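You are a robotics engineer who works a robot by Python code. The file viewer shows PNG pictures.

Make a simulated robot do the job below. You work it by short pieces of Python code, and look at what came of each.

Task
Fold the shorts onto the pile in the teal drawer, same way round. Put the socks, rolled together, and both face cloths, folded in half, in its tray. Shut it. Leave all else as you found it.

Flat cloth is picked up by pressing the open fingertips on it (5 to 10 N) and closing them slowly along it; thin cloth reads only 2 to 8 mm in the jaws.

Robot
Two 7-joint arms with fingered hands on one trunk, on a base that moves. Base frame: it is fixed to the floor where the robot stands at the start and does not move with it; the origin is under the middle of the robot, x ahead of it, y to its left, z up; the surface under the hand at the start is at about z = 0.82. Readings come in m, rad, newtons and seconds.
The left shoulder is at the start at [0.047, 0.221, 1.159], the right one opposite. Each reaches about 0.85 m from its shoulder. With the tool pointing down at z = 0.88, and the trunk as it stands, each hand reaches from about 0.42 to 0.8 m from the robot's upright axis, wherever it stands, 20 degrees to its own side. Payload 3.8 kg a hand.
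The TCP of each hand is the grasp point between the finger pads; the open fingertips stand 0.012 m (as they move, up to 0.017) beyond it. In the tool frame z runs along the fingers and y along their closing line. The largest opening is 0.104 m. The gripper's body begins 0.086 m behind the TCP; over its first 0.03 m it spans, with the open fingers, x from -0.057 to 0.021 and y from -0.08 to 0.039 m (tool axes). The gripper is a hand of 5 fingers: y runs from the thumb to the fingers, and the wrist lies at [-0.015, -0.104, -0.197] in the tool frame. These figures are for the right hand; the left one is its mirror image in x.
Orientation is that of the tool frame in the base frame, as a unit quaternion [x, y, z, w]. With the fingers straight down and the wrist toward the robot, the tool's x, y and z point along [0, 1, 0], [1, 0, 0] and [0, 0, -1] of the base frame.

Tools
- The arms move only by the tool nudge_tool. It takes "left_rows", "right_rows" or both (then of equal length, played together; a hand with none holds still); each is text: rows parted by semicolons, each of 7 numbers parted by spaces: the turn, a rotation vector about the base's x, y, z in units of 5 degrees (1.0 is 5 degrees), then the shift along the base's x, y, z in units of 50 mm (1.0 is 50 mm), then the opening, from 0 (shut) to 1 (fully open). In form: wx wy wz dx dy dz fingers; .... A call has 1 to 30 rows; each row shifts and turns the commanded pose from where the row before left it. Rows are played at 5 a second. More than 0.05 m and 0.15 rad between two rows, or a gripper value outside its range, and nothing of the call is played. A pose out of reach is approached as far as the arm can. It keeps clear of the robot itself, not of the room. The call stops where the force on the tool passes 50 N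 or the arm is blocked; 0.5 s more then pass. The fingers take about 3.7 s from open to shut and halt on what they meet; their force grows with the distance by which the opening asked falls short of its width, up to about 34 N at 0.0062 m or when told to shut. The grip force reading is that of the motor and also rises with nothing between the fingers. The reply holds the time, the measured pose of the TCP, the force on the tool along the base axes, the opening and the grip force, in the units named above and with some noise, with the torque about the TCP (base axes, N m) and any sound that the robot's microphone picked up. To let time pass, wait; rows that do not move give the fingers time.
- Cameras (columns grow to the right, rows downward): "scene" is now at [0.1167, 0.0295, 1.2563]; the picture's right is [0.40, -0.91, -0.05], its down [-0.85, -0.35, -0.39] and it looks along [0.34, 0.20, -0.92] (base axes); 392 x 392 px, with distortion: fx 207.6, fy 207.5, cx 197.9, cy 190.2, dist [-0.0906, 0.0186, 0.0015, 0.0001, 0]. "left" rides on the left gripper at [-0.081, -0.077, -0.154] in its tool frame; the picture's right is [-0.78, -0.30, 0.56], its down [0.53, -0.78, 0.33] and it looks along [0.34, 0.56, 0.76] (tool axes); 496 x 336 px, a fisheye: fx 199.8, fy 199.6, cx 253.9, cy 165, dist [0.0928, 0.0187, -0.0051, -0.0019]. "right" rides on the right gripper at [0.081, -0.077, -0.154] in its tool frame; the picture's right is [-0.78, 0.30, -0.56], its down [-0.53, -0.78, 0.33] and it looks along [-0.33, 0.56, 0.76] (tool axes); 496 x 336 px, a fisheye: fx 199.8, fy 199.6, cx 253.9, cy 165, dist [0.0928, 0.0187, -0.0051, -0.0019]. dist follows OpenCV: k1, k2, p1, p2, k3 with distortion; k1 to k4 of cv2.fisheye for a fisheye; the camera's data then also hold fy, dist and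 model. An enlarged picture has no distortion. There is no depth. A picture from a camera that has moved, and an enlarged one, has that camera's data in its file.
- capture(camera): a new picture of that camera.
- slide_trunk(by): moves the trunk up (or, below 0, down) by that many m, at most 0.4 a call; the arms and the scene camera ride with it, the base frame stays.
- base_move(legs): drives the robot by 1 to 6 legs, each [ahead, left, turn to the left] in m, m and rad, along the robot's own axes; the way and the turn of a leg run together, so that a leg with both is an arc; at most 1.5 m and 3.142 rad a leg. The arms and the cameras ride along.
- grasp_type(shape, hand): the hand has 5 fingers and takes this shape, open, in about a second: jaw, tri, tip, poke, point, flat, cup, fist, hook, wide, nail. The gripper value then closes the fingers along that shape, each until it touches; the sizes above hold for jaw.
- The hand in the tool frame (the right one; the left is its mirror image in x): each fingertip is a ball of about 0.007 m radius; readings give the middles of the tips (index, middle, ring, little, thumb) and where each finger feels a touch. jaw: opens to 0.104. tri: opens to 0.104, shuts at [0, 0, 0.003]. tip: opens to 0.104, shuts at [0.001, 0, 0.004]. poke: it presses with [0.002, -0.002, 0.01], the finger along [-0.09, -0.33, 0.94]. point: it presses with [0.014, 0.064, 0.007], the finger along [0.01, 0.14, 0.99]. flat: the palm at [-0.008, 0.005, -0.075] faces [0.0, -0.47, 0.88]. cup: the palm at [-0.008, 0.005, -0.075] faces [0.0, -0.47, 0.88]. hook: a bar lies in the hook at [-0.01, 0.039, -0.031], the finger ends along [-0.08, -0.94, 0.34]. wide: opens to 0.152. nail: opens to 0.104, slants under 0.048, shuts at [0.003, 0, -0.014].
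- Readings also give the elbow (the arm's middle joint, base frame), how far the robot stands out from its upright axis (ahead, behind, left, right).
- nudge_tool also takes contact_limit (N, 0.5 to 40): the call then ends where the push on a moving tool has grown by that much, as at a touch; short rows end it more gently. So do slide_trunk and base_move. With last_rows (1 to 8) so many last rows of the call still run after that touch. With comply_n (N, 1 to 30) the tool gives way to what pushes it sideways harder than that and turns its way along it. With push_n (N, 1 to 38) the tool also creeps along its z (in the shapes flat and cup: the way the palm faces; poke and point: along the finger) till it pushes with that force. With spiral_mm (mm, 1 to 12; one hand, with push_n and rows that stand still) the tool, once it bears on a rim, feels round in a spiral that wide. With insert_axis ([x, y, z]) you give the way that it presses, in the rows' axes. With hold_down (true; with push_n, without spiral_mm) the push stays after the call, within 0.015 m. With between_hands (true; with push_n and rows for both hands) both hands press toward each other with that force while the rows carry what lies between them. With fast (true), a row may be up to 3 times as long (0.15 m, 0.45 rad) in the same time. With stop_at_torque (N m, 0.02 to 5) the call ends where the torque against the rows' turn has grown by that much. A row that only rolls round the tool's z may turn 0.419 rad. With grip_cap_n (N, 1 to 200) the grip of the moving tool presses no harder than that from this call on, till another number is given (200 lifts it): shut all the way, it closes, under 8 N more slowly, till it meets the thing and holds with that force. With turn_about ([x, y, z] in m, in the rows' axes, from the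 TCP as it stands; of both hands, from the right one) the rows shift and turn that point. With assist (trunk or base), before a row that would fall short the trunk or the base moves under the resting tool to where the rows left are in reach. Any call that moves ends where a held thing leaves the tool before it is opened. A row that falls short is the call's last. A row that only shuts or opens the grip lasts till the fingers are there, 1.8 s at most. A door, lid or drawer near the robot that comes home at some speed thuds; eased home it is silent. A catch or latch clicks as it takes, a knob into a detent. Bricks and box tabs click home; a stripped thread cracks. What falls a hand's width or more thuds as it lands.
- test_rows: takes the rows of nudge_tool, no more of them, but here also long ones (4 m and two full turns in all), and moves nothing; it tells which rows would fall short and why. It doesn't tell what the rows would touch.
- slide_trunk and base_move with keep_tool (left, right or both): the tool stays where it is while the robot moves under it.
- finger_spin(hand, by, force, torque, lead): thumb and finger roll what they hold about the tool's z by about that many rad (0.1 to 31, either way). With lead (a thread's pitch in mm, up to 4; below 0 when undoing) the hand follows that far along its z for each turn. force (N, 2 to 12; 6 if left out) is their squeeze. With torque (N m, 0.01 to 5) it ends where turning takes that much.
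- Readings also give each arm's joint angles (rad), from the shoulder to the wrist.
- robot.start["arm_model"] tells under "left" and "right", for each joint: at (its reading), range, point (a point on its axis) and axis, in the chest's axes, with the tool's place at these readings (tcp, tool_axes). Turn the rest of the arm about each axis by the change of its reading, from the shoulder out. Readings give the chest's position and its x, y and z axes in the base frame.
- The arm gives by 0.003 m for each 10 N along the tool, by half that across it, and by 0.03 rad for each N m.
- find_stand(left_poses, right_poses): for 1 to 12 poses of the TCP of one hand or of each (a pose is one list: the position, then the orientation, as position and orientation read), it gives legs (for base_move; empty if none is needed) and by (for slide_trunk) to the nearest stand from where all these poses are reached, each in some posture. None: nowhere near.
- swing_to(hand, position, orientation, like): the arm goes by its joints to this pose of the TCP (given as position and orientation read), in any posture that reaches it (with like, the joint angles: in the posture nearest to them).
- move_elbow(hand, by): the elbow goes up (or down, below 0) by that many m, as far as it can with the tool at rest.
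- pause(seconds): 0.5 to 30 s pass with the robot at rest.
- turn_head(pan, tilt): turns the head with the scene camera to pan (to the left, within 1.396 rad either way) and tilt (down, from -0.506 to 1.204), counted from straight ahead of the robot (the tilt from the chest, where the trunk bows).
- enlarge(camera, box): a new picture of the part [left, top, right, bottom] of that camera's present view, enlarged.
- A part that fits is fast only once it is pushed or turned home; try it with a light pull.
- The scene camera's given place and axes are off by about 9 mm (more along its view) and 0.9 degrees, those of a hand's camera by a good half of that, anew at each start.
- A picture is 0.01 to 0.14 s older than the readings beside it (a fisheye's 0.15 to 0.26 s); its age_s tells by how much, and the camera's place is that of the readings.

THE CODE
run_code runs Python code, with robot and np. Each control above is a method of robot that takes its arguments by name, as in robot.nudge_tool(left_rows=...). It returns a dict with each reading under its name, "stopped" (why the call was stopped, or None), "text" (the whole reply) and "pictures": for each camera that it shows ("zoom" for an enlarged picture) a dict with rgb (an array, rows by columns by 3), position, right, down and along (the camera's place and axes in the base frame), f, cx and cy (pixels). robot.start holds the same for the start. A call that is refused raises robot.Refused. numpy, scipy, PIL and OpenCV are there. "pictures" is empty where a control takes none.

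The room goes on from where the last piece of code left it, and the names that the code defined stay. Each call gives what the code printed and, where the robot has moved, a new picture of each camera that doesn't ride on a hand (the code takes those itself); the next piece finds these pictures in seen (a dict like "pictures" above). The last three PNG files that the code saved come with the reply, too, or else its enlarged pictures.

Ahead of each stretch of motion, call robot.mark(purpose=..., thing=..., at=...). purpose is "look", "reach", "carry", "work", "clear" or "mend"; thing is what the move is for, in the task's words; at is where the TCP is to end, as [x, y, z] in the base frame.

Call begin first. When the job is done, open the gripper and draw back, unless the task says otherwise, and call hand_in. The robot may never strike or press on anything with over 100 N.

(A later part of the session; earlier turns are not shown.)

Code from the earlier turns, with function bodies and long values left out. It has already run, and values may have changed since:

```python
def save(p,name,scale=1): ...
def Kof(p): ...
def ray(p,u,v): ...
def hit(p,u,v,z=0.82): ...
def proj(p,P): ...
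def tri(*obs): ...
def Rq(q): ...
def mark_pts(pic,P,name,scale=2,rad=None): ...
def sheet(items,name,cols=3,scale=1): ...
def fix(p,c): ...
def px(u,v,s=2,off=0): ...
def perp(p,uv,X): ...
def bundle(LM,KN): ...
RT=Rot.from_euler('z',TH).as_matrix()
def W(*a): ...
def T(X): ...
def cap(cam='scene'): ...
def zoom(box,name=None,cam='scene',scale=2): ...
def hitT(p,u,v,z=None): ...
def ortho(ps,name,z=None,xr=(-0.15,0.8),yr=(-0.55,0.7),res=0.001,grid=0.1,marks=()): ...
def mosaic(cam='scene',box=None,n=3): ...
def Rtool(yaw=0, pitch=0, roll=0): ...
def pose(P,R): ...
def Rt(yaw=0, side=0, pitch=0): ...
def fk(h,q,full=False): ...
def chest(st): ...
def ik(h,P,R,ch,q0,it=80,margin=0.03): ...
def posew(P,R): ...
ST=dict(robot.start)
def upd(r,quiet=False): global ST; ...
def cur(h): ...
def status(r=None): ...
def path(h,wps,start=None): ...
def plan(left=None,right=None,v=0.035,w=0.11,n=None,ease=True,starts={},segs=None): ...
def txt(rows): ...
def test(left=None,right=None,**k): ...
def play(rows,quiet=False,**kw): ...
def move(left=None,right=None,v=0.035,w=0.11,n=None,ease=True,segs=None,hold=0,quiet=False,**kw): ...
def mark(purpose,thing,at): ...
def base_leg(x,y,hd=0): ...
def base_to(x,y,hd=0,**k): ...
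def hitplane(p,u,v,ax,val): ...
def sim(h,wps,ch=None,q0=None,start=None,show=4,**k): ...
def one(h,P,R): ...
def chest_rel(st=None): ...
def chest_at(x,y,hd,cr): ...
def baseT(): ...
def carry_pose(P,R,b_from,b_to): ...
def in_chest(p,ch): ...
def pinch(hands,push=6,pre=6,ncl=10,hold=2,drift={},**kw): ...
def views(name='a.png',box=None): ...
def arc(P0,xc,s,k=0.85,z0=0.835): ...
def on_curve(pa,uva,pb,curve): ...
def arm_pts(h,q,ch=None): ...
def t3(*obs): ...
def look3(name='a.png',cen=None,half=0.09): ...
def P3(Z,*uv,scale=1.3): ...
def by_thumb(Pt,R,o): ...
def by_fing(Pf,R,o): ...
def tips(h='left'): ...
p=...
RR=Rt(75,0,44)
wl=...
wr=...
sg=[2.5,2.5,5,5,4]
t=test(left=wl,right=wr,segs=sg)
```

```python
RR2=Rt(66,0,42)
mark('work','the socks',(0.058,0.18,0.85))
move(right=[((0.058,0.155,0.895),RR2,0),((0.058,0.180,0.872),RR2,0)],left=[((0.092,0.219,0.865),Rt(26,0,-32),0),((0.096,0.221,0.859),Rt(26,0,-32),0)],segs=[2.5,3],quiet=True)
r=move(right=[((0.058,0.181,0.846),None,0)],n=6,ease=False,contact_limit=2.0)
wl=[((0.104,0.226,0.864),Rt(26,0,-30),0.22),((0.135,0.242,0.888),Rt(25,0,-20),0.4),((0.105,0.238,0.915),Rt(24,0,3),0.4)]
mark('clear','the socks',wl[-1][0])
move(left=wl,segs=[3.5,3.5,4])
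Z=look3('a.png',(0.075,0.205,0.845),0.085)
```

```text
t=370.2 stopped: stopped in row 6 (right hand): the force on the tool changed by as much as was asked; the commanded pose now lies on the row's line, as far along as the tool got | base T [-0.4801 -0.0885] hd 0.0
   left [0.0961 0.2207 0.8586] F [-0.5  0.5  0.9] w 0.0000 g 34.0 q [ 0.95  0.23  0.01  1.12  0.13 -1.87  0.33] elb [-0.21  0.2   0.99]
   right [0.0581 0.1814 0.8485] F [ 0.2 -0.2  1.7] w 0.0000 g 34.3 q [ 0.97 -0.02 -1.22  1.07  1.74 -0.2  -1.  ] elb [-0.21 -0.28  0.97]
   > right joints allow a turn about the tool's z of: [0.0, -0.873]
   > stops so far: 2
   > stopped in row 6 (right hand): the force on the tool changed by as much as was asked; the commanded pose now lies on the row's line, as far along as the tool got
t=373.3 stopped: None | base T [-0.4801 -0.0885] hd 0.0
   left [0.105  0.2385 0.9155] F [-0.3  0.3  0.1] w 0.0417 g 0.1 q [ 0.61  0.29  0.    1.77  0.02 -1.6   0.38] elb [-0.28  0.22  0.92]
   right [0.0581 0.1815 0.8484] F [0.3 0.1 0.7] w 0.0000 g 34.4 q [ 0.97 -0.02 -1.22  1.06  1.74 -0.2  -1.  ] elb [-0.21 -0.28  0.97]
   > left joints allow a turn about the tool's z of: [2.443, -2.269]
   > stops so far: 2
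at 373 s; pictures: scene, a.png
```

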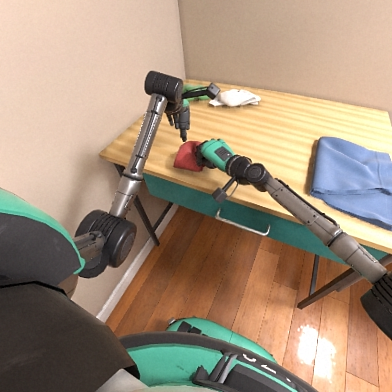

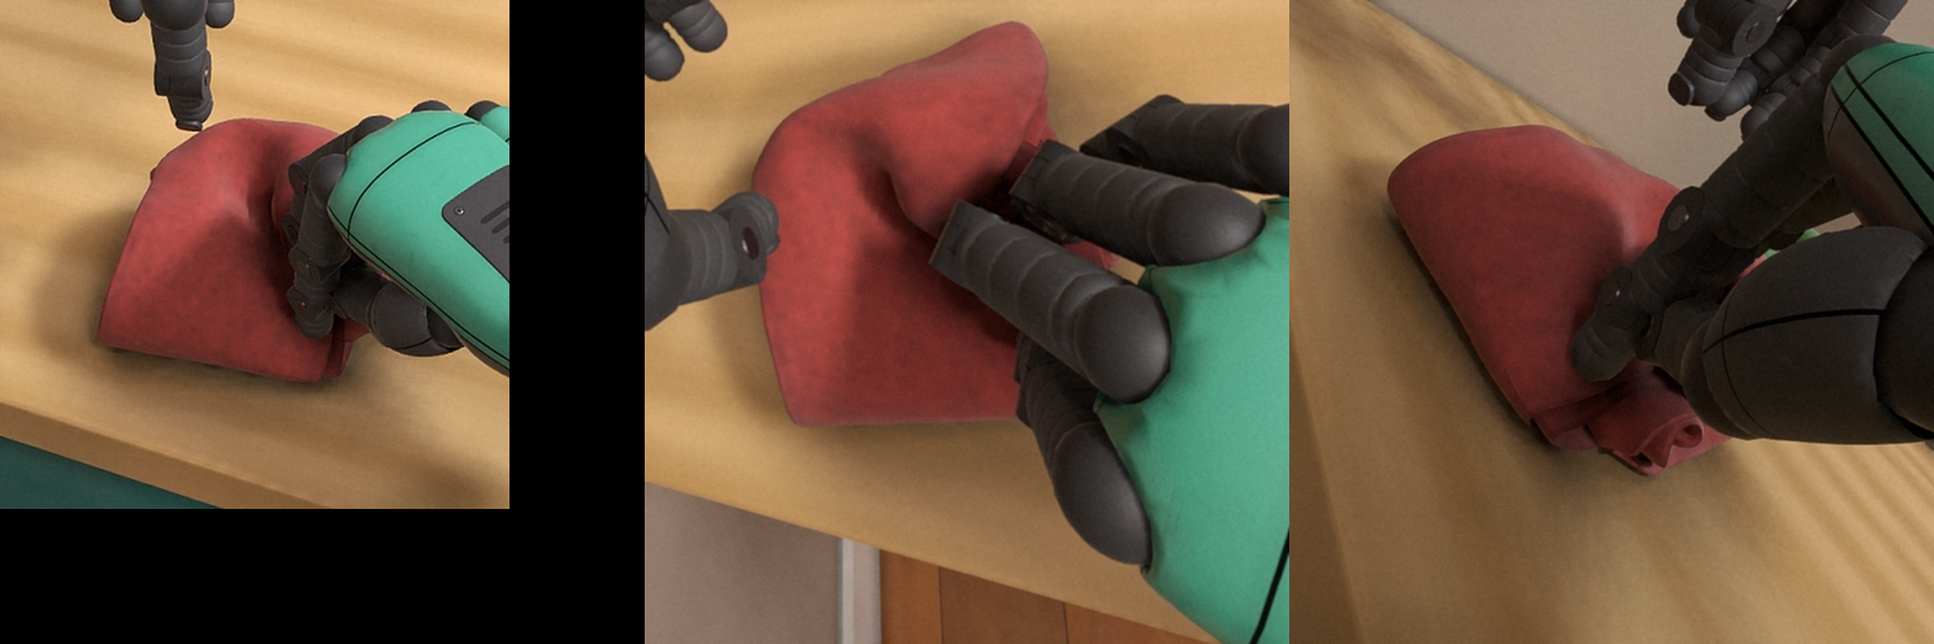

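```python
mark('carry','the socks',(0.085,0.405,0.85))
move(left=[((0.082,0.221,0.895),Rt(20),0.35),((0.078,0.219,0.872),Rt(20),0.35)],segs=[2,2],quiet=True)
r=move(left=[((0.078,0.219,0.84),Rt(20),0.35)],n=8,ease=False,contact_limit=3.0)
z=cur('left')[0][2]-0.002
Z=look3('a.png',(0.075,0.205,0.845),0.085)
print(z)
```

```text
t=376.9 stopped: stopped in row 8 (left hand): the force on the tool changed by as much as was asked; the commanded pose now lies on the row's line, as far along as the tool got | base T [-0.4801 -0.0885] hd 0.0
   left [0.0775 0.219  0.8497] F [0.3 0.6 2.3] w 0.0353 g 0.0 q [ 0.44  0.26  0.    1.81  0.05 -1.52  0.35] elb [-0.32  0.21  0.9 ]
   right [0.0579 0.1816 0.8483] F [0.3 0.2 0.8] w 0.0000 g 34.1 q [ 0.97 -0.02 -1.22  1.06  1.74 -0.2  -1.  ] elb [-0.21 -0.28  0.97]
   > left joints allow a turn about the tool's z of: [2.618, -2.443]
   > stops so far: 2
   > stopped in row 8 (left hand): the force on the tool changed by as much as was asked; the commanded pose now lies on the row's line, as far along as the tool got
0.8476999999999999
at 377 s; pictures: scene, a.png
```

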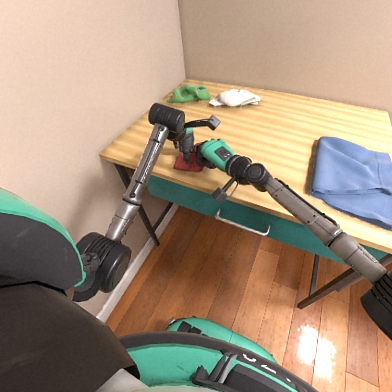

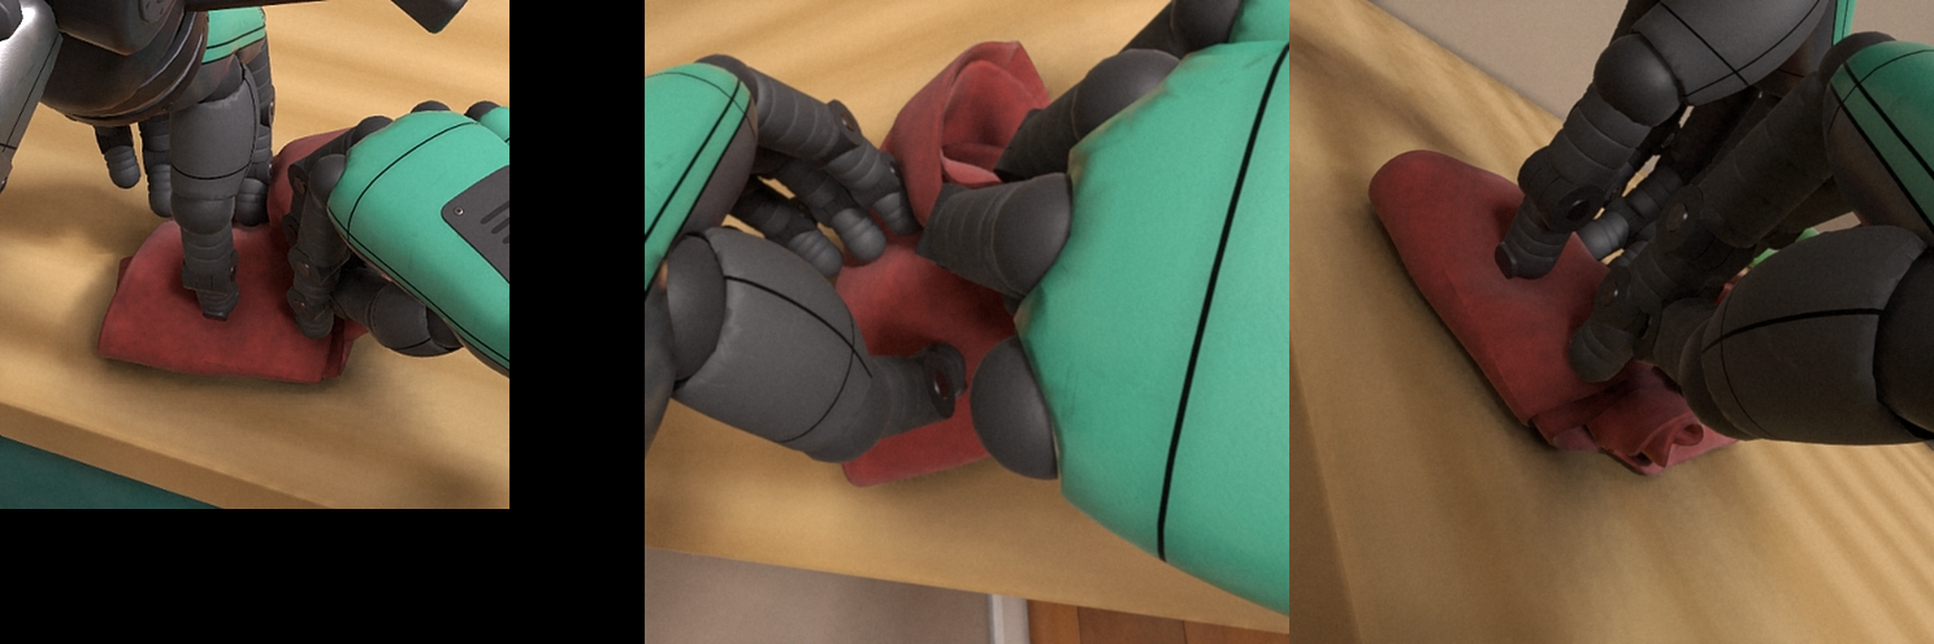

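```python
wl=[((0.078,0.219,0.847),Rt(20),0.35),((0.078,0.235,0.847),Rt(20),0.35),((0.078,0.405,0.847),Rt(16),0.35)]
wr=[((0.054,0.16,0.88),RR2,0),((0.05,0.12,0.905),Rt(62,0,38),0.05),((0.04,0.0,0.96),Rt(40,0,18),0.5)]
t=test(left=wl,right=wr,segs=[2.5,2,11])
if 'every row' in t['text']:
    move(left=wl,right=wr,segs=[2.5,2,11])
    mark('clear','the socks',(0.085,0.405,0.9))
    move(left=[((0.082,0.406,0.872),None,0.35),((0.085,0.407,0.9),None,0.35)],segs=[4,3])
Z=look3('a.png',(0.075,0.39,0.845),0.085)
```

```text
17 rows: every row is in reach
left fingertips at the last pose, as now bent (base frame): [[0.383, 0.586, 0.843], [0.377, 0.602, 0.843], [0.365, 0.615, 0.847], [0.361, 0.629, 0.859], [0.341, 0.575, 0.844]]
right fingertips at the last pose, as now bent (base frame): [[0.36, 0.175, 0.958], [0.386, 0.179, 0.956], [0.39, 0.158, 0.959], [0.398, 0.147, 0.972], [0.378, 0.178, 0.965]]
t=383.1 stopped: None | base T [-0.4801 -0.0885] hd 0.0
   left [0.0784 0.4036 0.8483] F [-0.3 -0.7  3.6] w 0.0221 g 0.7 q [ 0.49  0.52  0.28  1.49  0.4  -1.34 -0.03] elb [-0.32  0.28  0.94]
   right [ 0.0395 -0.0013  0.9608] F [ 0.5  0.6 -0.1] w 0.0504 g 0.1 q [ 0.98  0.34 -0.95  1.88  0.54 -1.16  0.48] elb [-0.21 -0.39  0.99]
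   > left joints allow a turn about the tool's z of: [1.396, -2.094]
   > right joints allow a turn about the tool's z of: [1.571, -3.316]
   > stops so far: 2
t=385.3 stopped: None | base T [-0.4801 -0.0885] hd 0.0
   left [0.0847 0.4084 0.8981] F [ 0.   0.4 -0.1] w 0.0350 g 0.0 q [ 0.59  0.56  0.26  1.5   0.41 -1.44 -0.02] elb [-0.3   0.29  0.95]
   right [ 0.0398 -0.0004  0.9604] F [ 0.5  0.3 -0.1] w 0.0507 g 0.1 q [ 0.98  0.34 -0.95  1.88  0.54 -1.16  0.47] elb [-0.21 -0.39  0.99]
   > left joints allow a turn about the tool's z of: [1.396, -2.094]
   > stops so far: 2
at 385 s; pictures: scene, a.png
```

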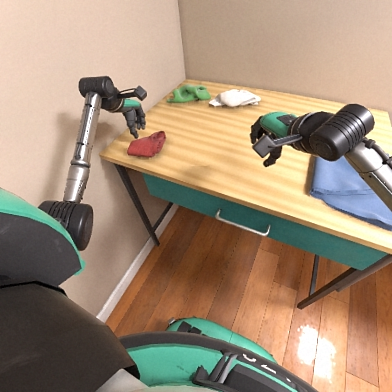

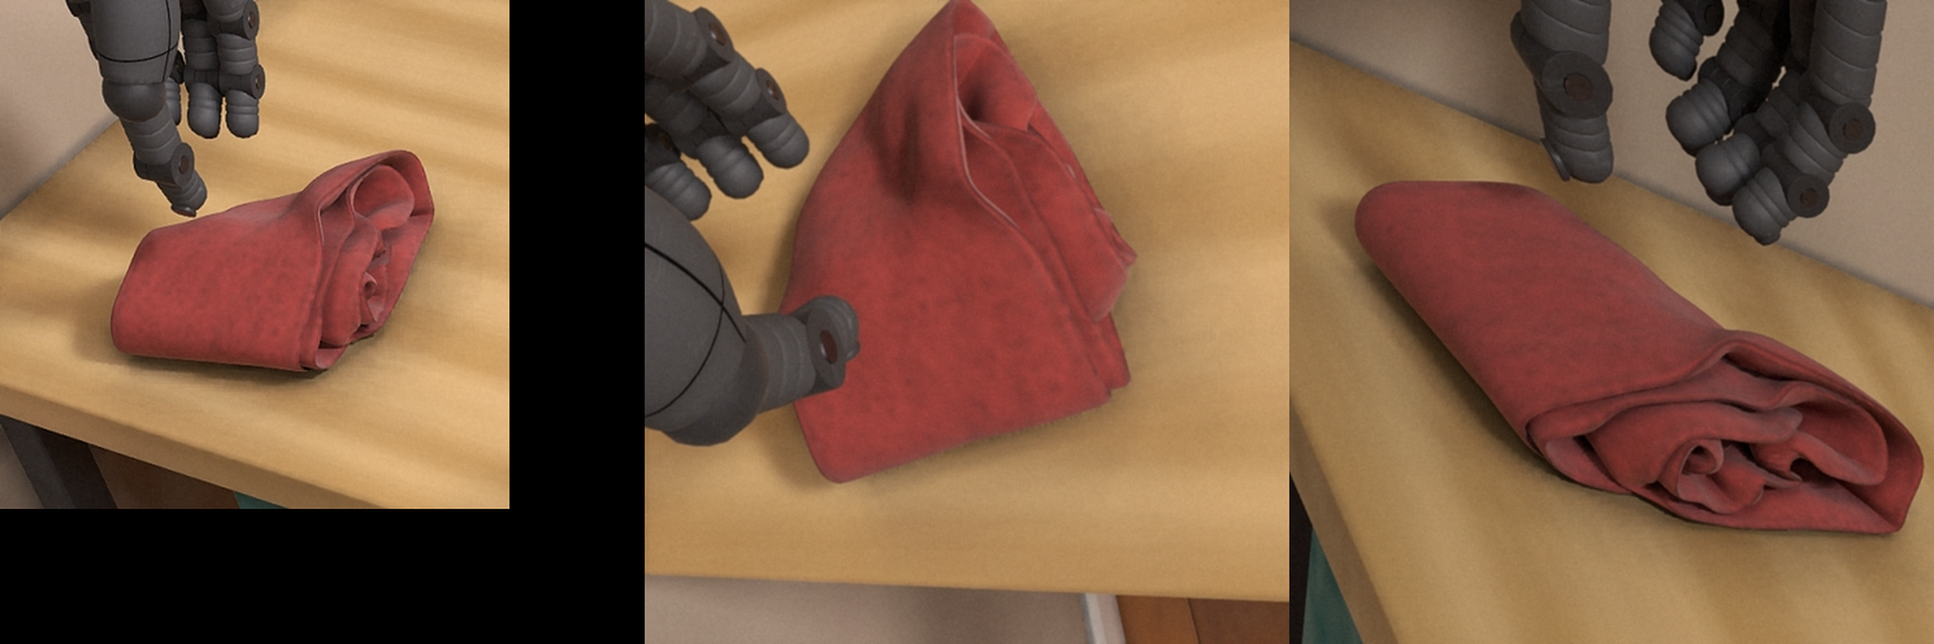

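```python
Zw=look3('a.png',(0.53,0.21,0.835),0.14)
Zg=look3('b.png',(0.5,0.43,0.835),0.14)
```

```text
at 385 s; pictures: a.png, b.png
```

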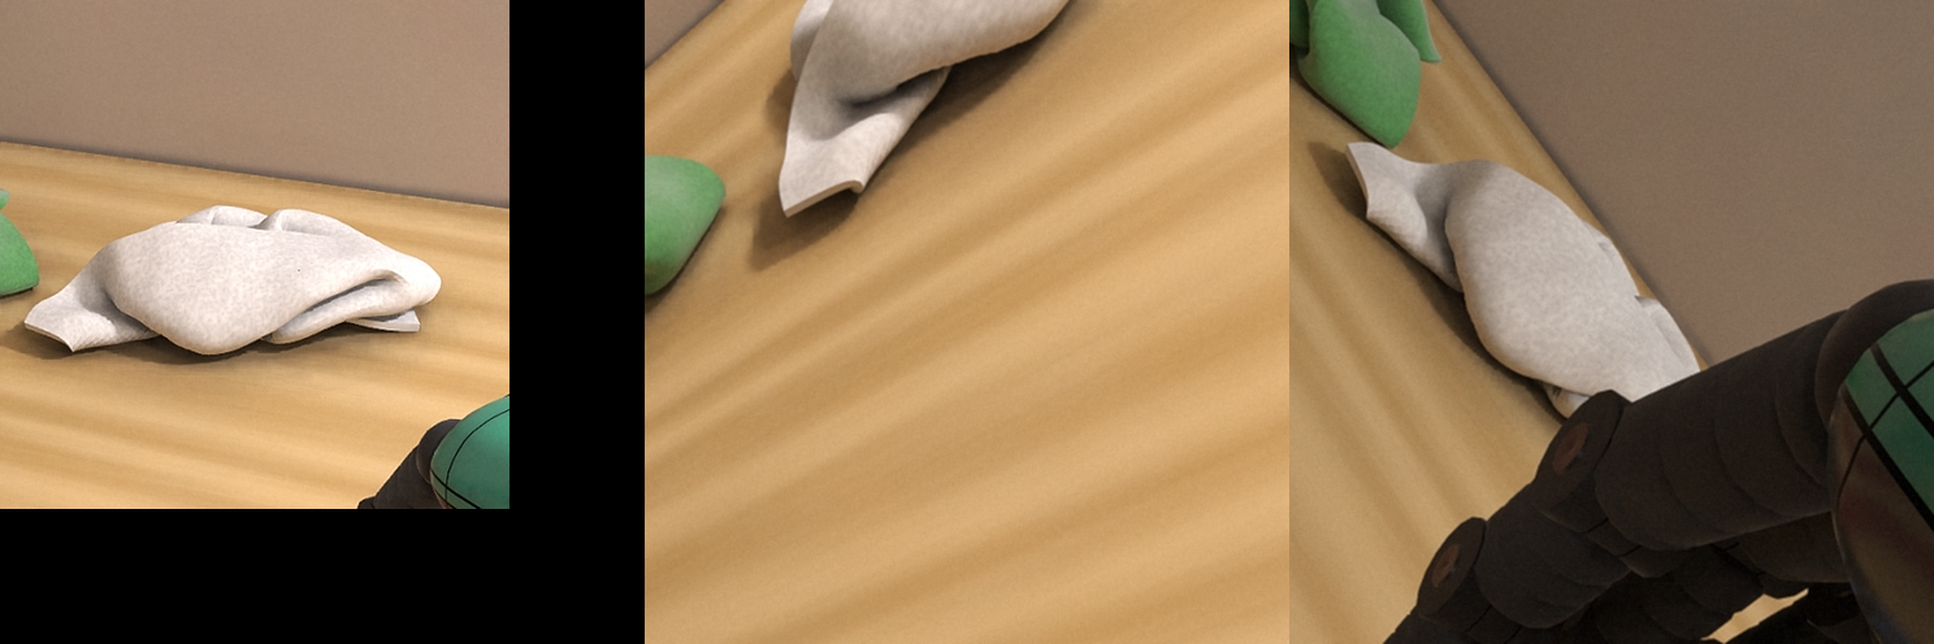

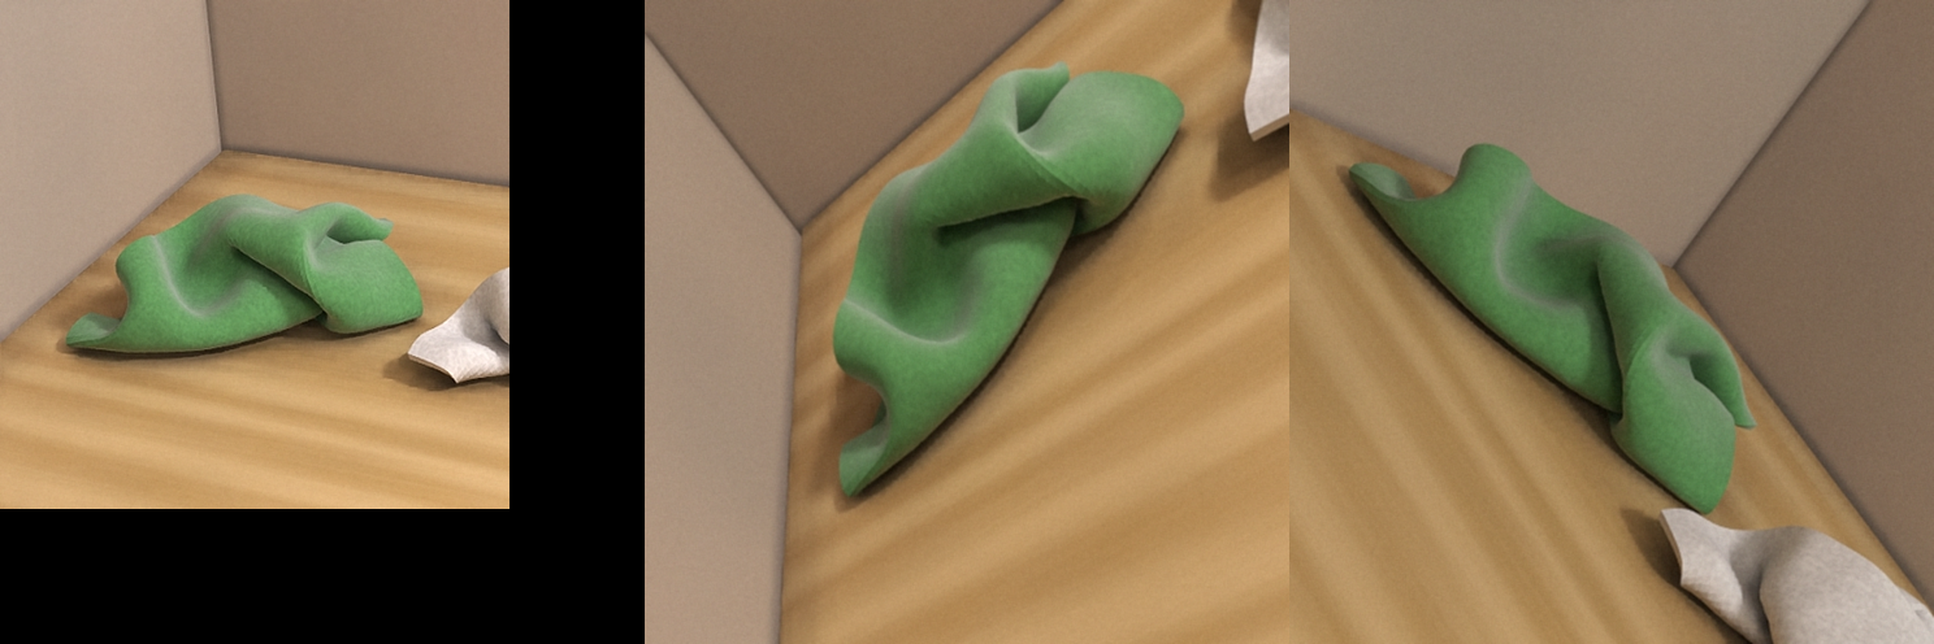

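```python
wl=[((0.10,0.33,0.96),Rt(8,0,5),0.45),((0.13,0.13,0.99),Rt(0,0,10),0.55)]
wr=[((0.05,-0.08,0.98),Rt(28,0,14),0.5),((0.06,-0.22,0.99),Rt(15,0,10),0.55)]
t=test(left=wl,right=wr,v=0.045)
mark('reach','the white face cloth',(0.29,0.33,0.99))
move(left=wl,right=wr,v=0.045,quiet=True)
base_to(-0.32,0.11,0)
upd(robot.turn_head(pan=0.1,tilt=0.8),quiet=True)
Zw=look3('a.png',(0.53,0.21,0.835),0.14)
Zg=look3('b.png',(0.5,0.43,0.835),0.14)
```

```text
9 rows: every row is in reach
left fingertips at the last pose, as now bent (base frame): [[0.469, 0.313, 0.99], [0.468, 0.33, 0.99], [0.466, 0.346, 0.994], [0.463, 0.362, 1.007], [0.419, 0.313, 0.983]]
right fingertips at the last pose, as now bent (base frame): [[0.443, -0.021, 0.992], [0.449, -0.037, 0.992], [0.455, -0.053, 0.995], [0.46, -0.066, 1.008], [0.383, -0.051, 0.981]]
t=389.7 stopped: None | base T [-0.3231  0.1071] hd 0.0
   left [0.2885 0.3268 0.9912] F [-0.2 -0.4  0.1] w 0.0563 g 0.1 q [ 0.77  0.29 -0.17  1.81  0.25 -1.58  0.22] elb [-0.09  0.41  0.95]
   right [ 0.2179 -0.0224  0.9904] F [ 0.6 -0.1  0.2] w 0.0557 g 0.1 q [ 0.92  0.74 -0.65  2.07  0.7  -1.41  0.6 ] elb [-0.1  -0.3   1.01]
   > stops so far: 2
at 391 s; pictures: scene, a.png, b.png
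```

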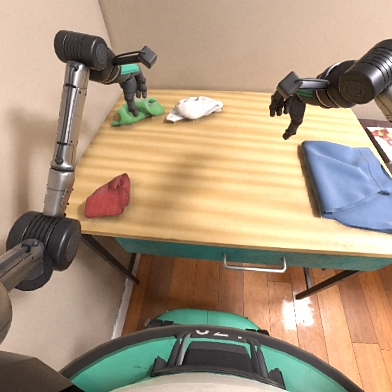

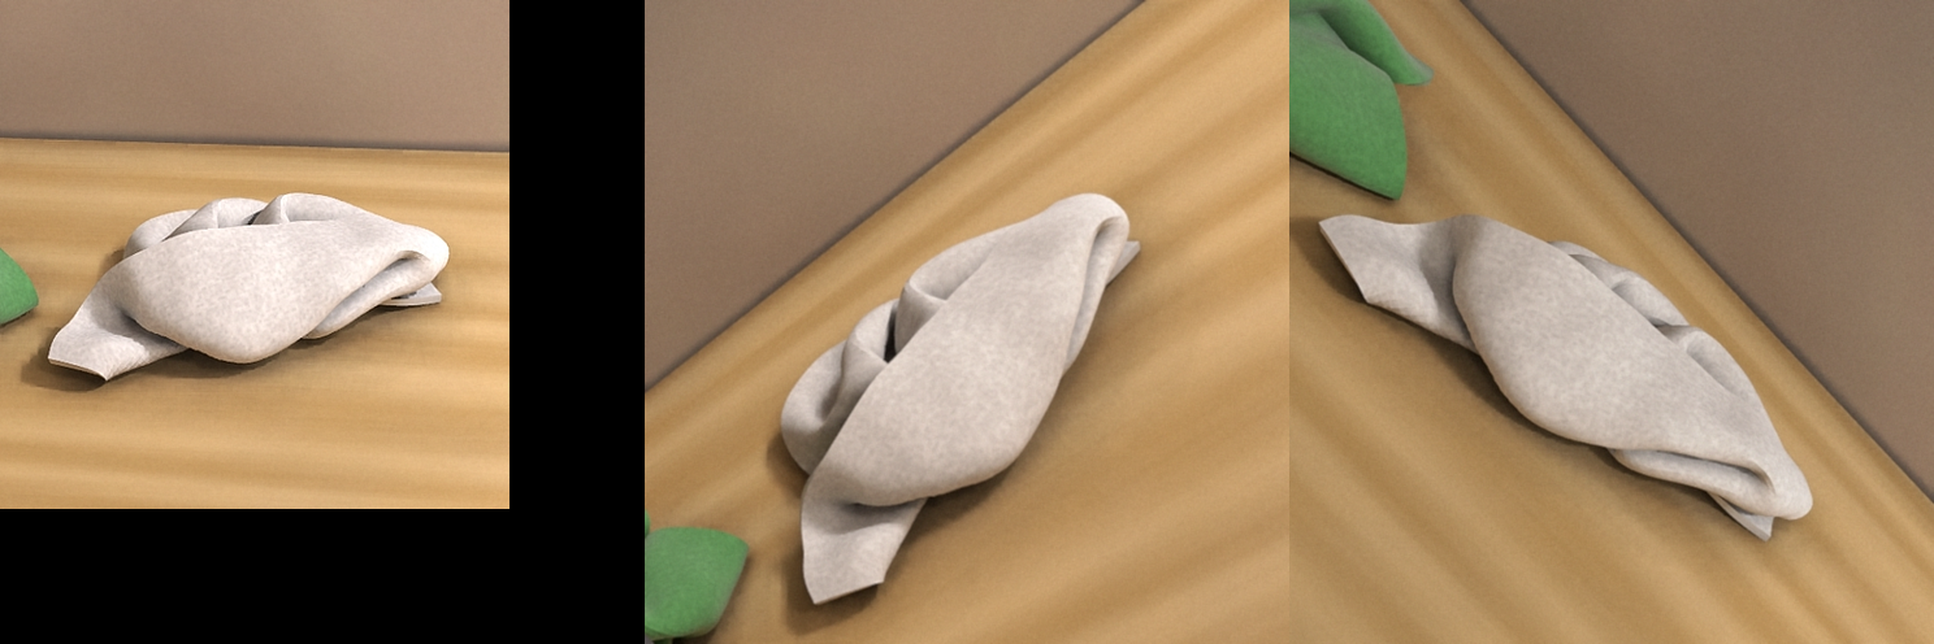

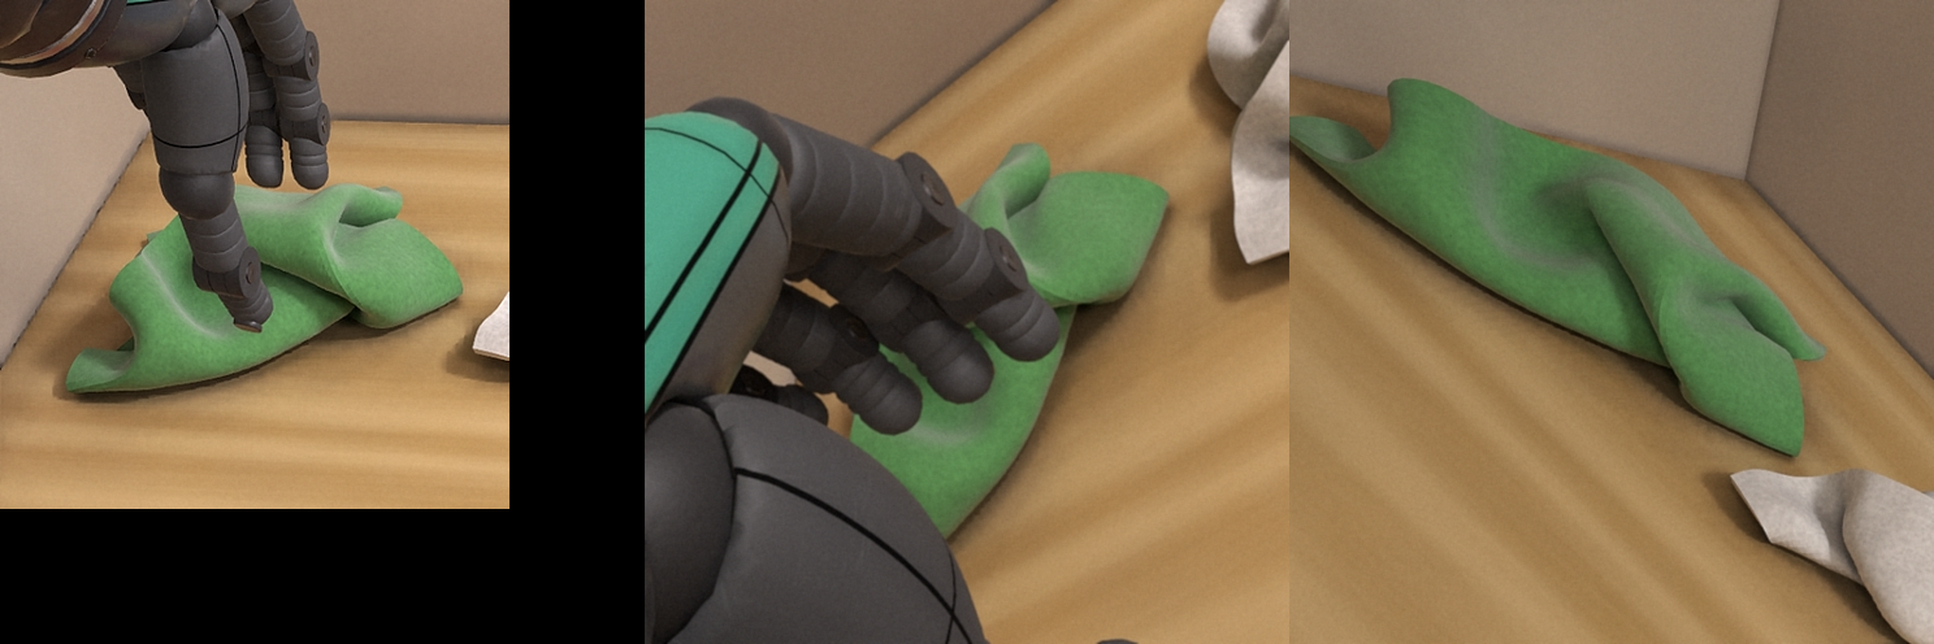

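```python
print('A',P3(Zw,(49,359),(815,603),(1320,224)))
print('A2',P3(Zw,(106,378),(884,582),(1367,302)))
print('B',P3(Zw,(440,300),(1139,247),(1767,538)))
print('top',P3(Zw,(447,250),(1120,205),(1808,505)))
Za=look3('a.png',(0.44,0.29,0.835),0.055)
Zb=look3('b.png',(0.52,0.12,0.83),0.055)
```

```text
A (array([0.4286, 0.3052, 0.8425]), [0.0021, 0.0052, 0.0042])
A2 (array([0.4265, 0.2765, 0.8332]), [0.0011, 0.0046, 0.0043])
B (array([0.5141, 0.1118, 0.8291]), [0.0021, 0.0044, 0.0033])
top (array([0.5265, 0.1096, 0.849 ]), [0.001, 0.0008, 0.0008])
at 391 s; pictures: a.png, b.png
```

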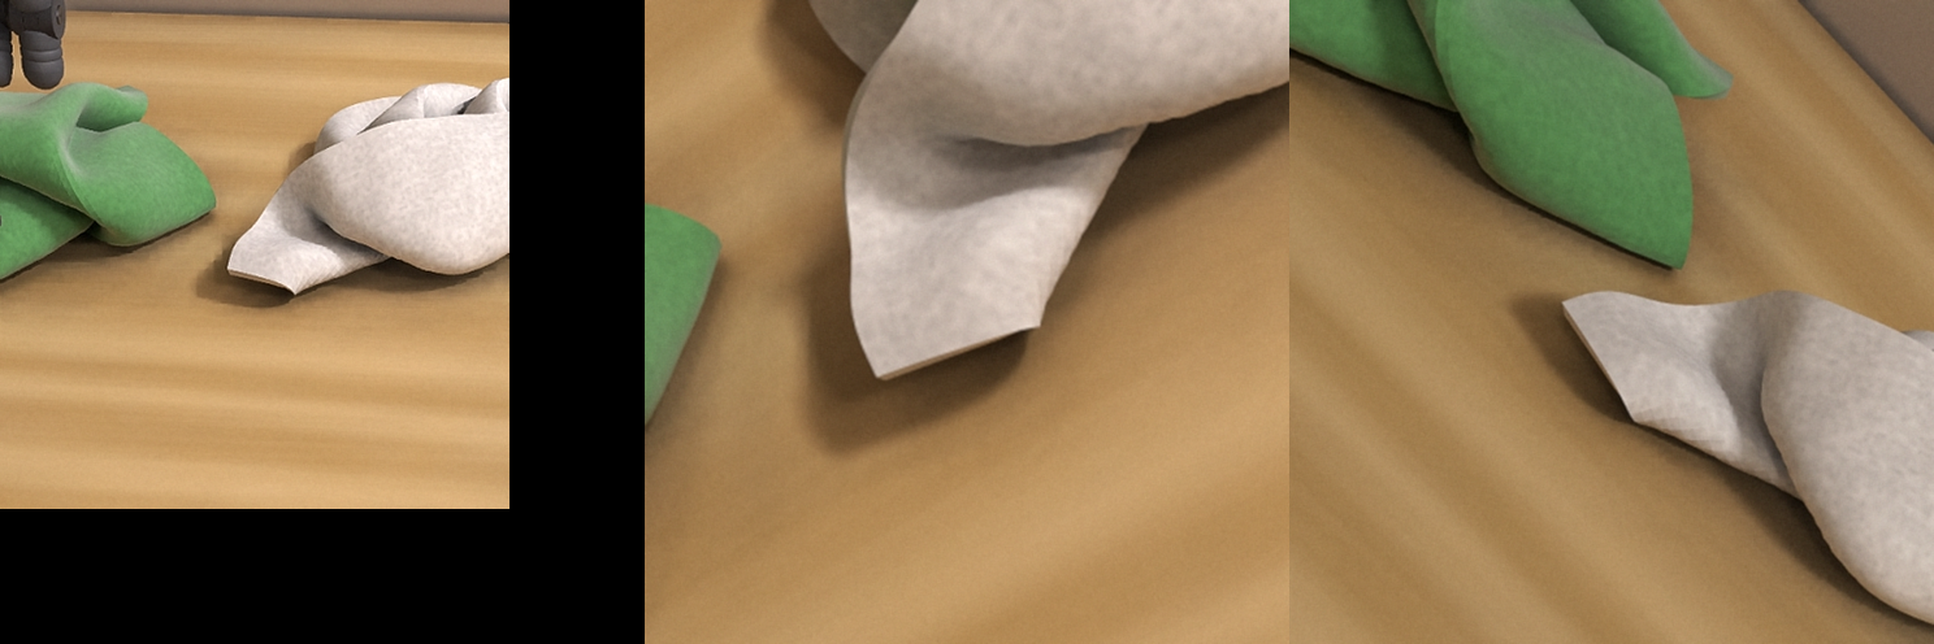

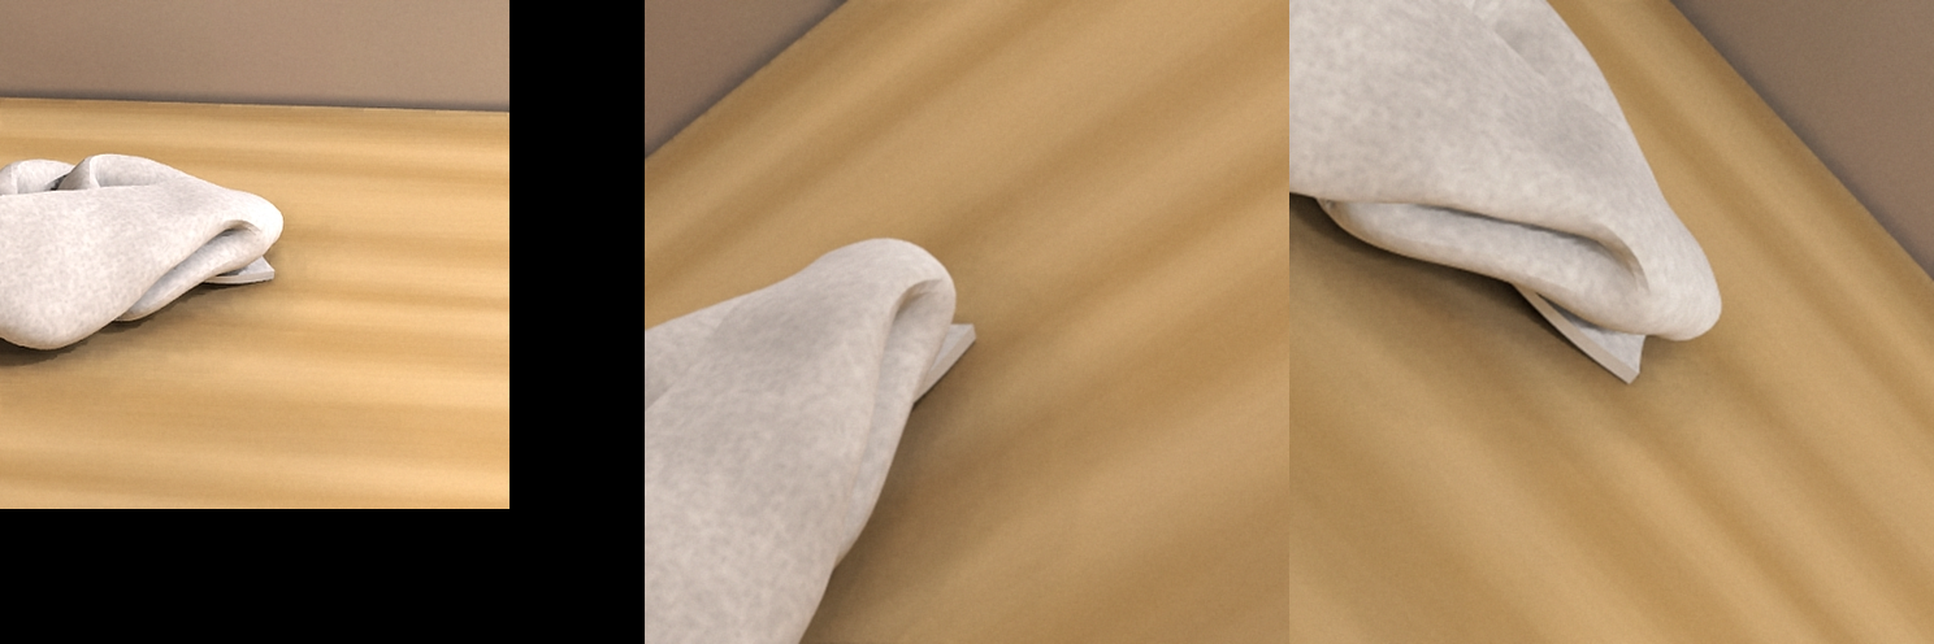

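```python
RA=Rt(-15,0,30)
wl=[((0.39,0.308,0.90),Rt(-12,0,26),0.48),by_thumb((0.408,0.303,0.836),RA,0.46),by_thumb((0.424,0.299,0.8305),RA,0.36)]
sim('left',wl,show=3); t=test(left=wl,segs=[5,4,2.5])
if 'every row' in t['text']:
    mark('reach','the white face cloth',(0.447,0.294,0.836))
    move(left=wl,segs=[5,4,2.5])
tips()
Z=look3('a.png',(0.44,0.29,0.84),0.06)
```

```text
0 [0.2896 0.3293 0.9897] e 0.000 [ 0.76  0.29 -0.17  1.81  0.25 -1.58  0.22] elb [-0.09  0.41  0.95]
3 [0.3509 0.3171 0.9371] e 0.000 [ 0.7   0.27 -0.18  1.62  0.3  -1.15  0.09] elb [-0.1   0.41  0.94]
6 [0.4224 0.2992 0.865 ] e 0.000 [ 0.78  0.23 -0.24  1.17  0.51 -0.64 -0.19] elb [-0.08  0.39  0.95]
9 [0.4454 0.2933 0.8456] e 0.000 [ 0.87  0.2  -0.28  0.96  0.63 -0.51 -0.32] elb [-0.06  0.38  0.96]
13 rows: every row is in reach
left fingertips at the last pose, as now bent (base frame): [[0.77, 0.503, 0.86], [0.773, 0.519, 0.861], [0.773, 0.536, 0.864], [0.771, 0.552, 0.876], [0.709, 0.518, 0.826]]
t=394.6 stopped: None | base T [-0.3215  0.1109] hd 0.3
   left [0.4452 0.2932 0.8459] F [0.5 0.7 0.9] w 0.0375 g 0.0 q [ 0.87  0.22 -0.31  0.97  0.62 -0.5  -0.27] elb [-0.06  0.39  0.97]
   right [ 0.2193 -0.0201  0.9899] F [0.6 0.3 0.1] w 0.0557 g 0.1 q [ 0.92  0.74 -0.65  2.07  0.7  -1.41  0.6 ] elb [-0.1  -0.29  1.02]
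   > left_touch: [-, -, -, -, [-0.0037, -0.0296, 0.0115]]
   > left joints allow a turn about the tool's z of: [0.698, -1.571]
   > stops so far: 2
index [0.4671 0.2801 0.8559] middle [0.4717 0.2975 0.8559] thumb [0.4254 0.2988 0.8303]
at 395 s; pictures: scene, a.png
```

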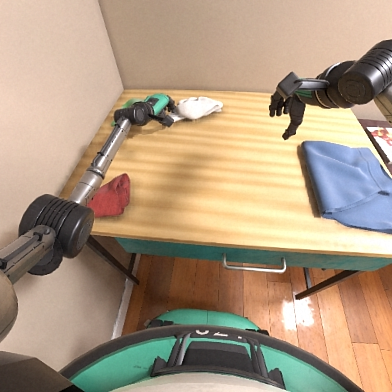

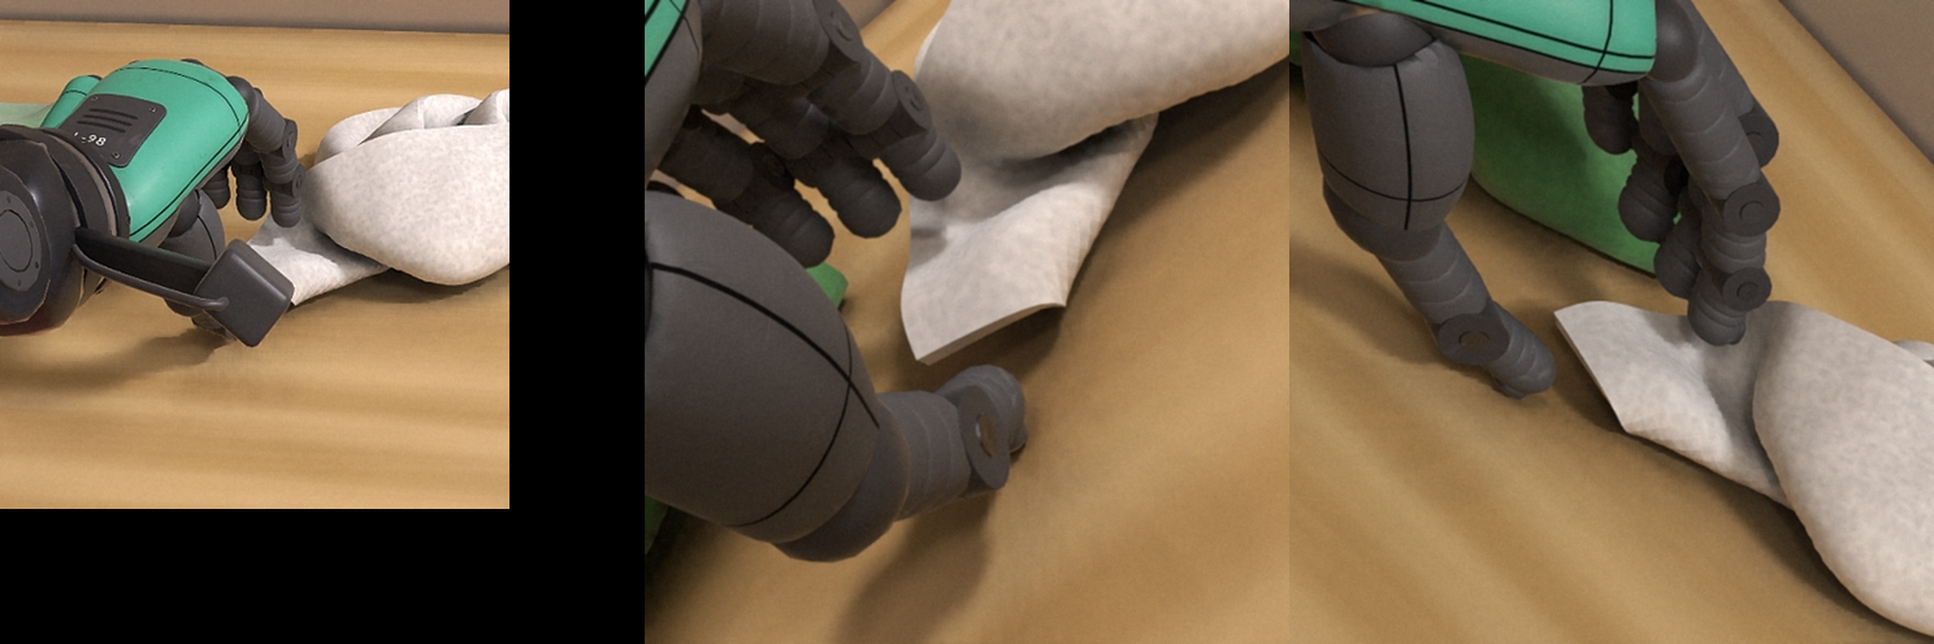

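```python
A=P3(Z,(918,360),(1555,312))[0]; th=P3(Z,(990,400),(1525,368))[0]; print(A,th,P3(Z,(1065,305),(1627,431)))
P,Rc=cur('left'); tt=P+RT.T@Rc@np.array(ST['left_fingertips'][4]); At=A+(tt-th)*[1,1,0]; print('A told',At)
G=np.array([At[0]+0.019,At[1]-0.009,0.8385])
wl=[by_thumb((At[0]+0.004,At[1]-0.007,0.831),RA,0.24),(G,RA,0)]
move(left=wl,segs=[3,4],hold=2)
tips()
Z=look3('a.png',(0.45,0.29,0.84),0.06)
```

```text
[0.4106 0.2946 0.8553] [0.3978 0.2874 0.8483] (array([0.4162, 0.2716, 0.84  ]), [0.0021, 0.0021])
A told [0.4382 0.306  0.8553]
t=397.6 stopped: None | base T [-0.3215  0.1108] hd 0.3
   left [0.4571 0.2962 0.8381] F [-0.2 -0.3  0. ] w 0.0045 g 34.2 q [ 0.93  0.21 -0.34  0.83  0.75 -0.44 -0.39] elb [-0.05  0.38  0.98]
   right [ 0.2194 -0.0202  0.9899] F [ 0.9  0.3 -0.2] w 0.0557 g 0.0 q [ 0.92  0.74 -0.65  2.07  0.7  -1.41  0.6 ] elb [-0.1  -0.29  1.02]
   > left joints allow a turn about the tool's z of: [0.524, -1.396]
   > stops so far: 2
index [0.4635 0.2869 0.8395] middle [0.4725 0.303  0.8406] thumb [0.461  0.299  0.8426]
at 398 s; pictures: scene, a.png
```

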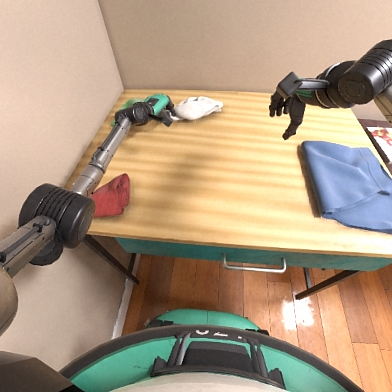

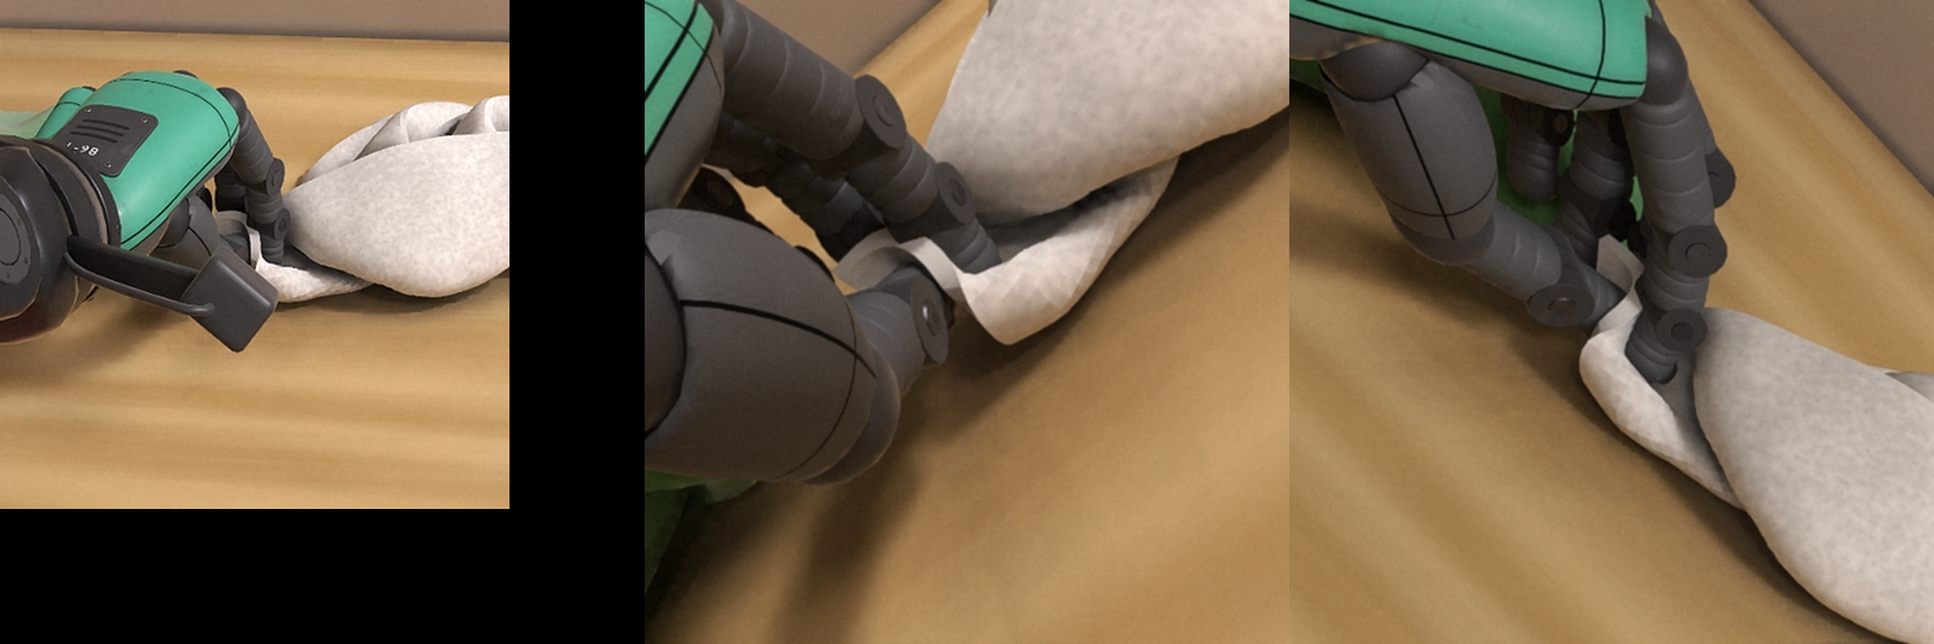

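```python
wl=[((0.45,0.29,0.93),Rt(-15,0,32),0),((0.39,0.265,1.10),Rt(-18,0,42),0),((0.33,0.245,1.235),Rt(-20,0,52),0)]
sim('left',wl,show=4); t=test(left=wl)
if 'every row' in t['text']:
    mark('work','the white face cloth',wl[-1][0])
    move(left=wl)
Z=look3('a.png',(0.33,0.24,1.02),0.24)
p=cap(); save(p,'b.png',2.5)
```

```text
0 [0.4571 0.2962 0.8381] e 0.000 [ 0.94  0.21 -0.34  0.83  0.75 -0.44 -0.39] elb [-0.05  0.38  0.98]
4 [0.446  0.2876 0.9534] e 0.000 [ 0.91  0.25 -0.28  1.19  0.55 -0.69 -0.15] elb [-0.05  0.4   0.98]
8 [0.3992 0.2685 1.0777] e 0.000 [ 0.89  0.29 -0.23  1.56  0.51 -0.89 -0.02] elb [-0.06  0.41  0.98]
12 [0.3471 0.2503 1.1991] e 0.000 [ 0.97  0.29 -0.19  1.8   0.5  -1.03  0.07] elb [-0.05  0.41  0.99]
14 [0.33  0.245 1.235] e 0.000 [ 1.01  0.28 -0.18  1.85  0.49 -1.07  0.09] elb [-0.04  0.41  1.  ]
14 rows: every row is in reach
left fingertips at the last pose, as now bent (base frame): [[0.635, 0.445, 1.24], [0.643, 0.462, 1.244], [0.64, 0.479, 1.24], [0.634, 0.496, 1.25], [0.631, 0.457, 1.242]]
t=400.9 stopped: None | base T [-0.3215  0.1108] hd 0.3
   left [0.3295 0.2453 1.2352] F [-0.2  0.2 -0.4] w 0.0042 g 33.9 q [ 1.01  0.29 -0.19  1.86  0.5  -1.07  0.1 ] elb [-0.04  0.41  1.  ]
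   right [ 0.2194 -0.0201  0.9898] F [1.  0.5 0. ] w 0.0557 g 0.1 q [ 0.92  0.74 -0.65  2.07  0.7  -1.41  0.6 ] elb [-0.1  -0.29  1.02]
   > left joints allow a turn about the tool's z of: [3.142, -2.269]
   > stops so far: 2
Traceback (most recent call last):
  File "code137", line 7, in <module>
    p=cap(); save(p,'b.png',2.5)
             ~~~~^^^^^^^^^^^^^^^
  File "code1", line 7, in save
    if scale!=1: im=im.resize((im.width*scale,im.height*scale),Image.LANCZOS)
                    ~~~~~~~~~^^^^^^^^^^^^^^^^^^^^^^^^^^^^^^^^^^^^^^^^^^^^^^^^
TypeError: 'float' object cannot be interpreted as an integer
at 402 s; pictures: scene, a.png
```

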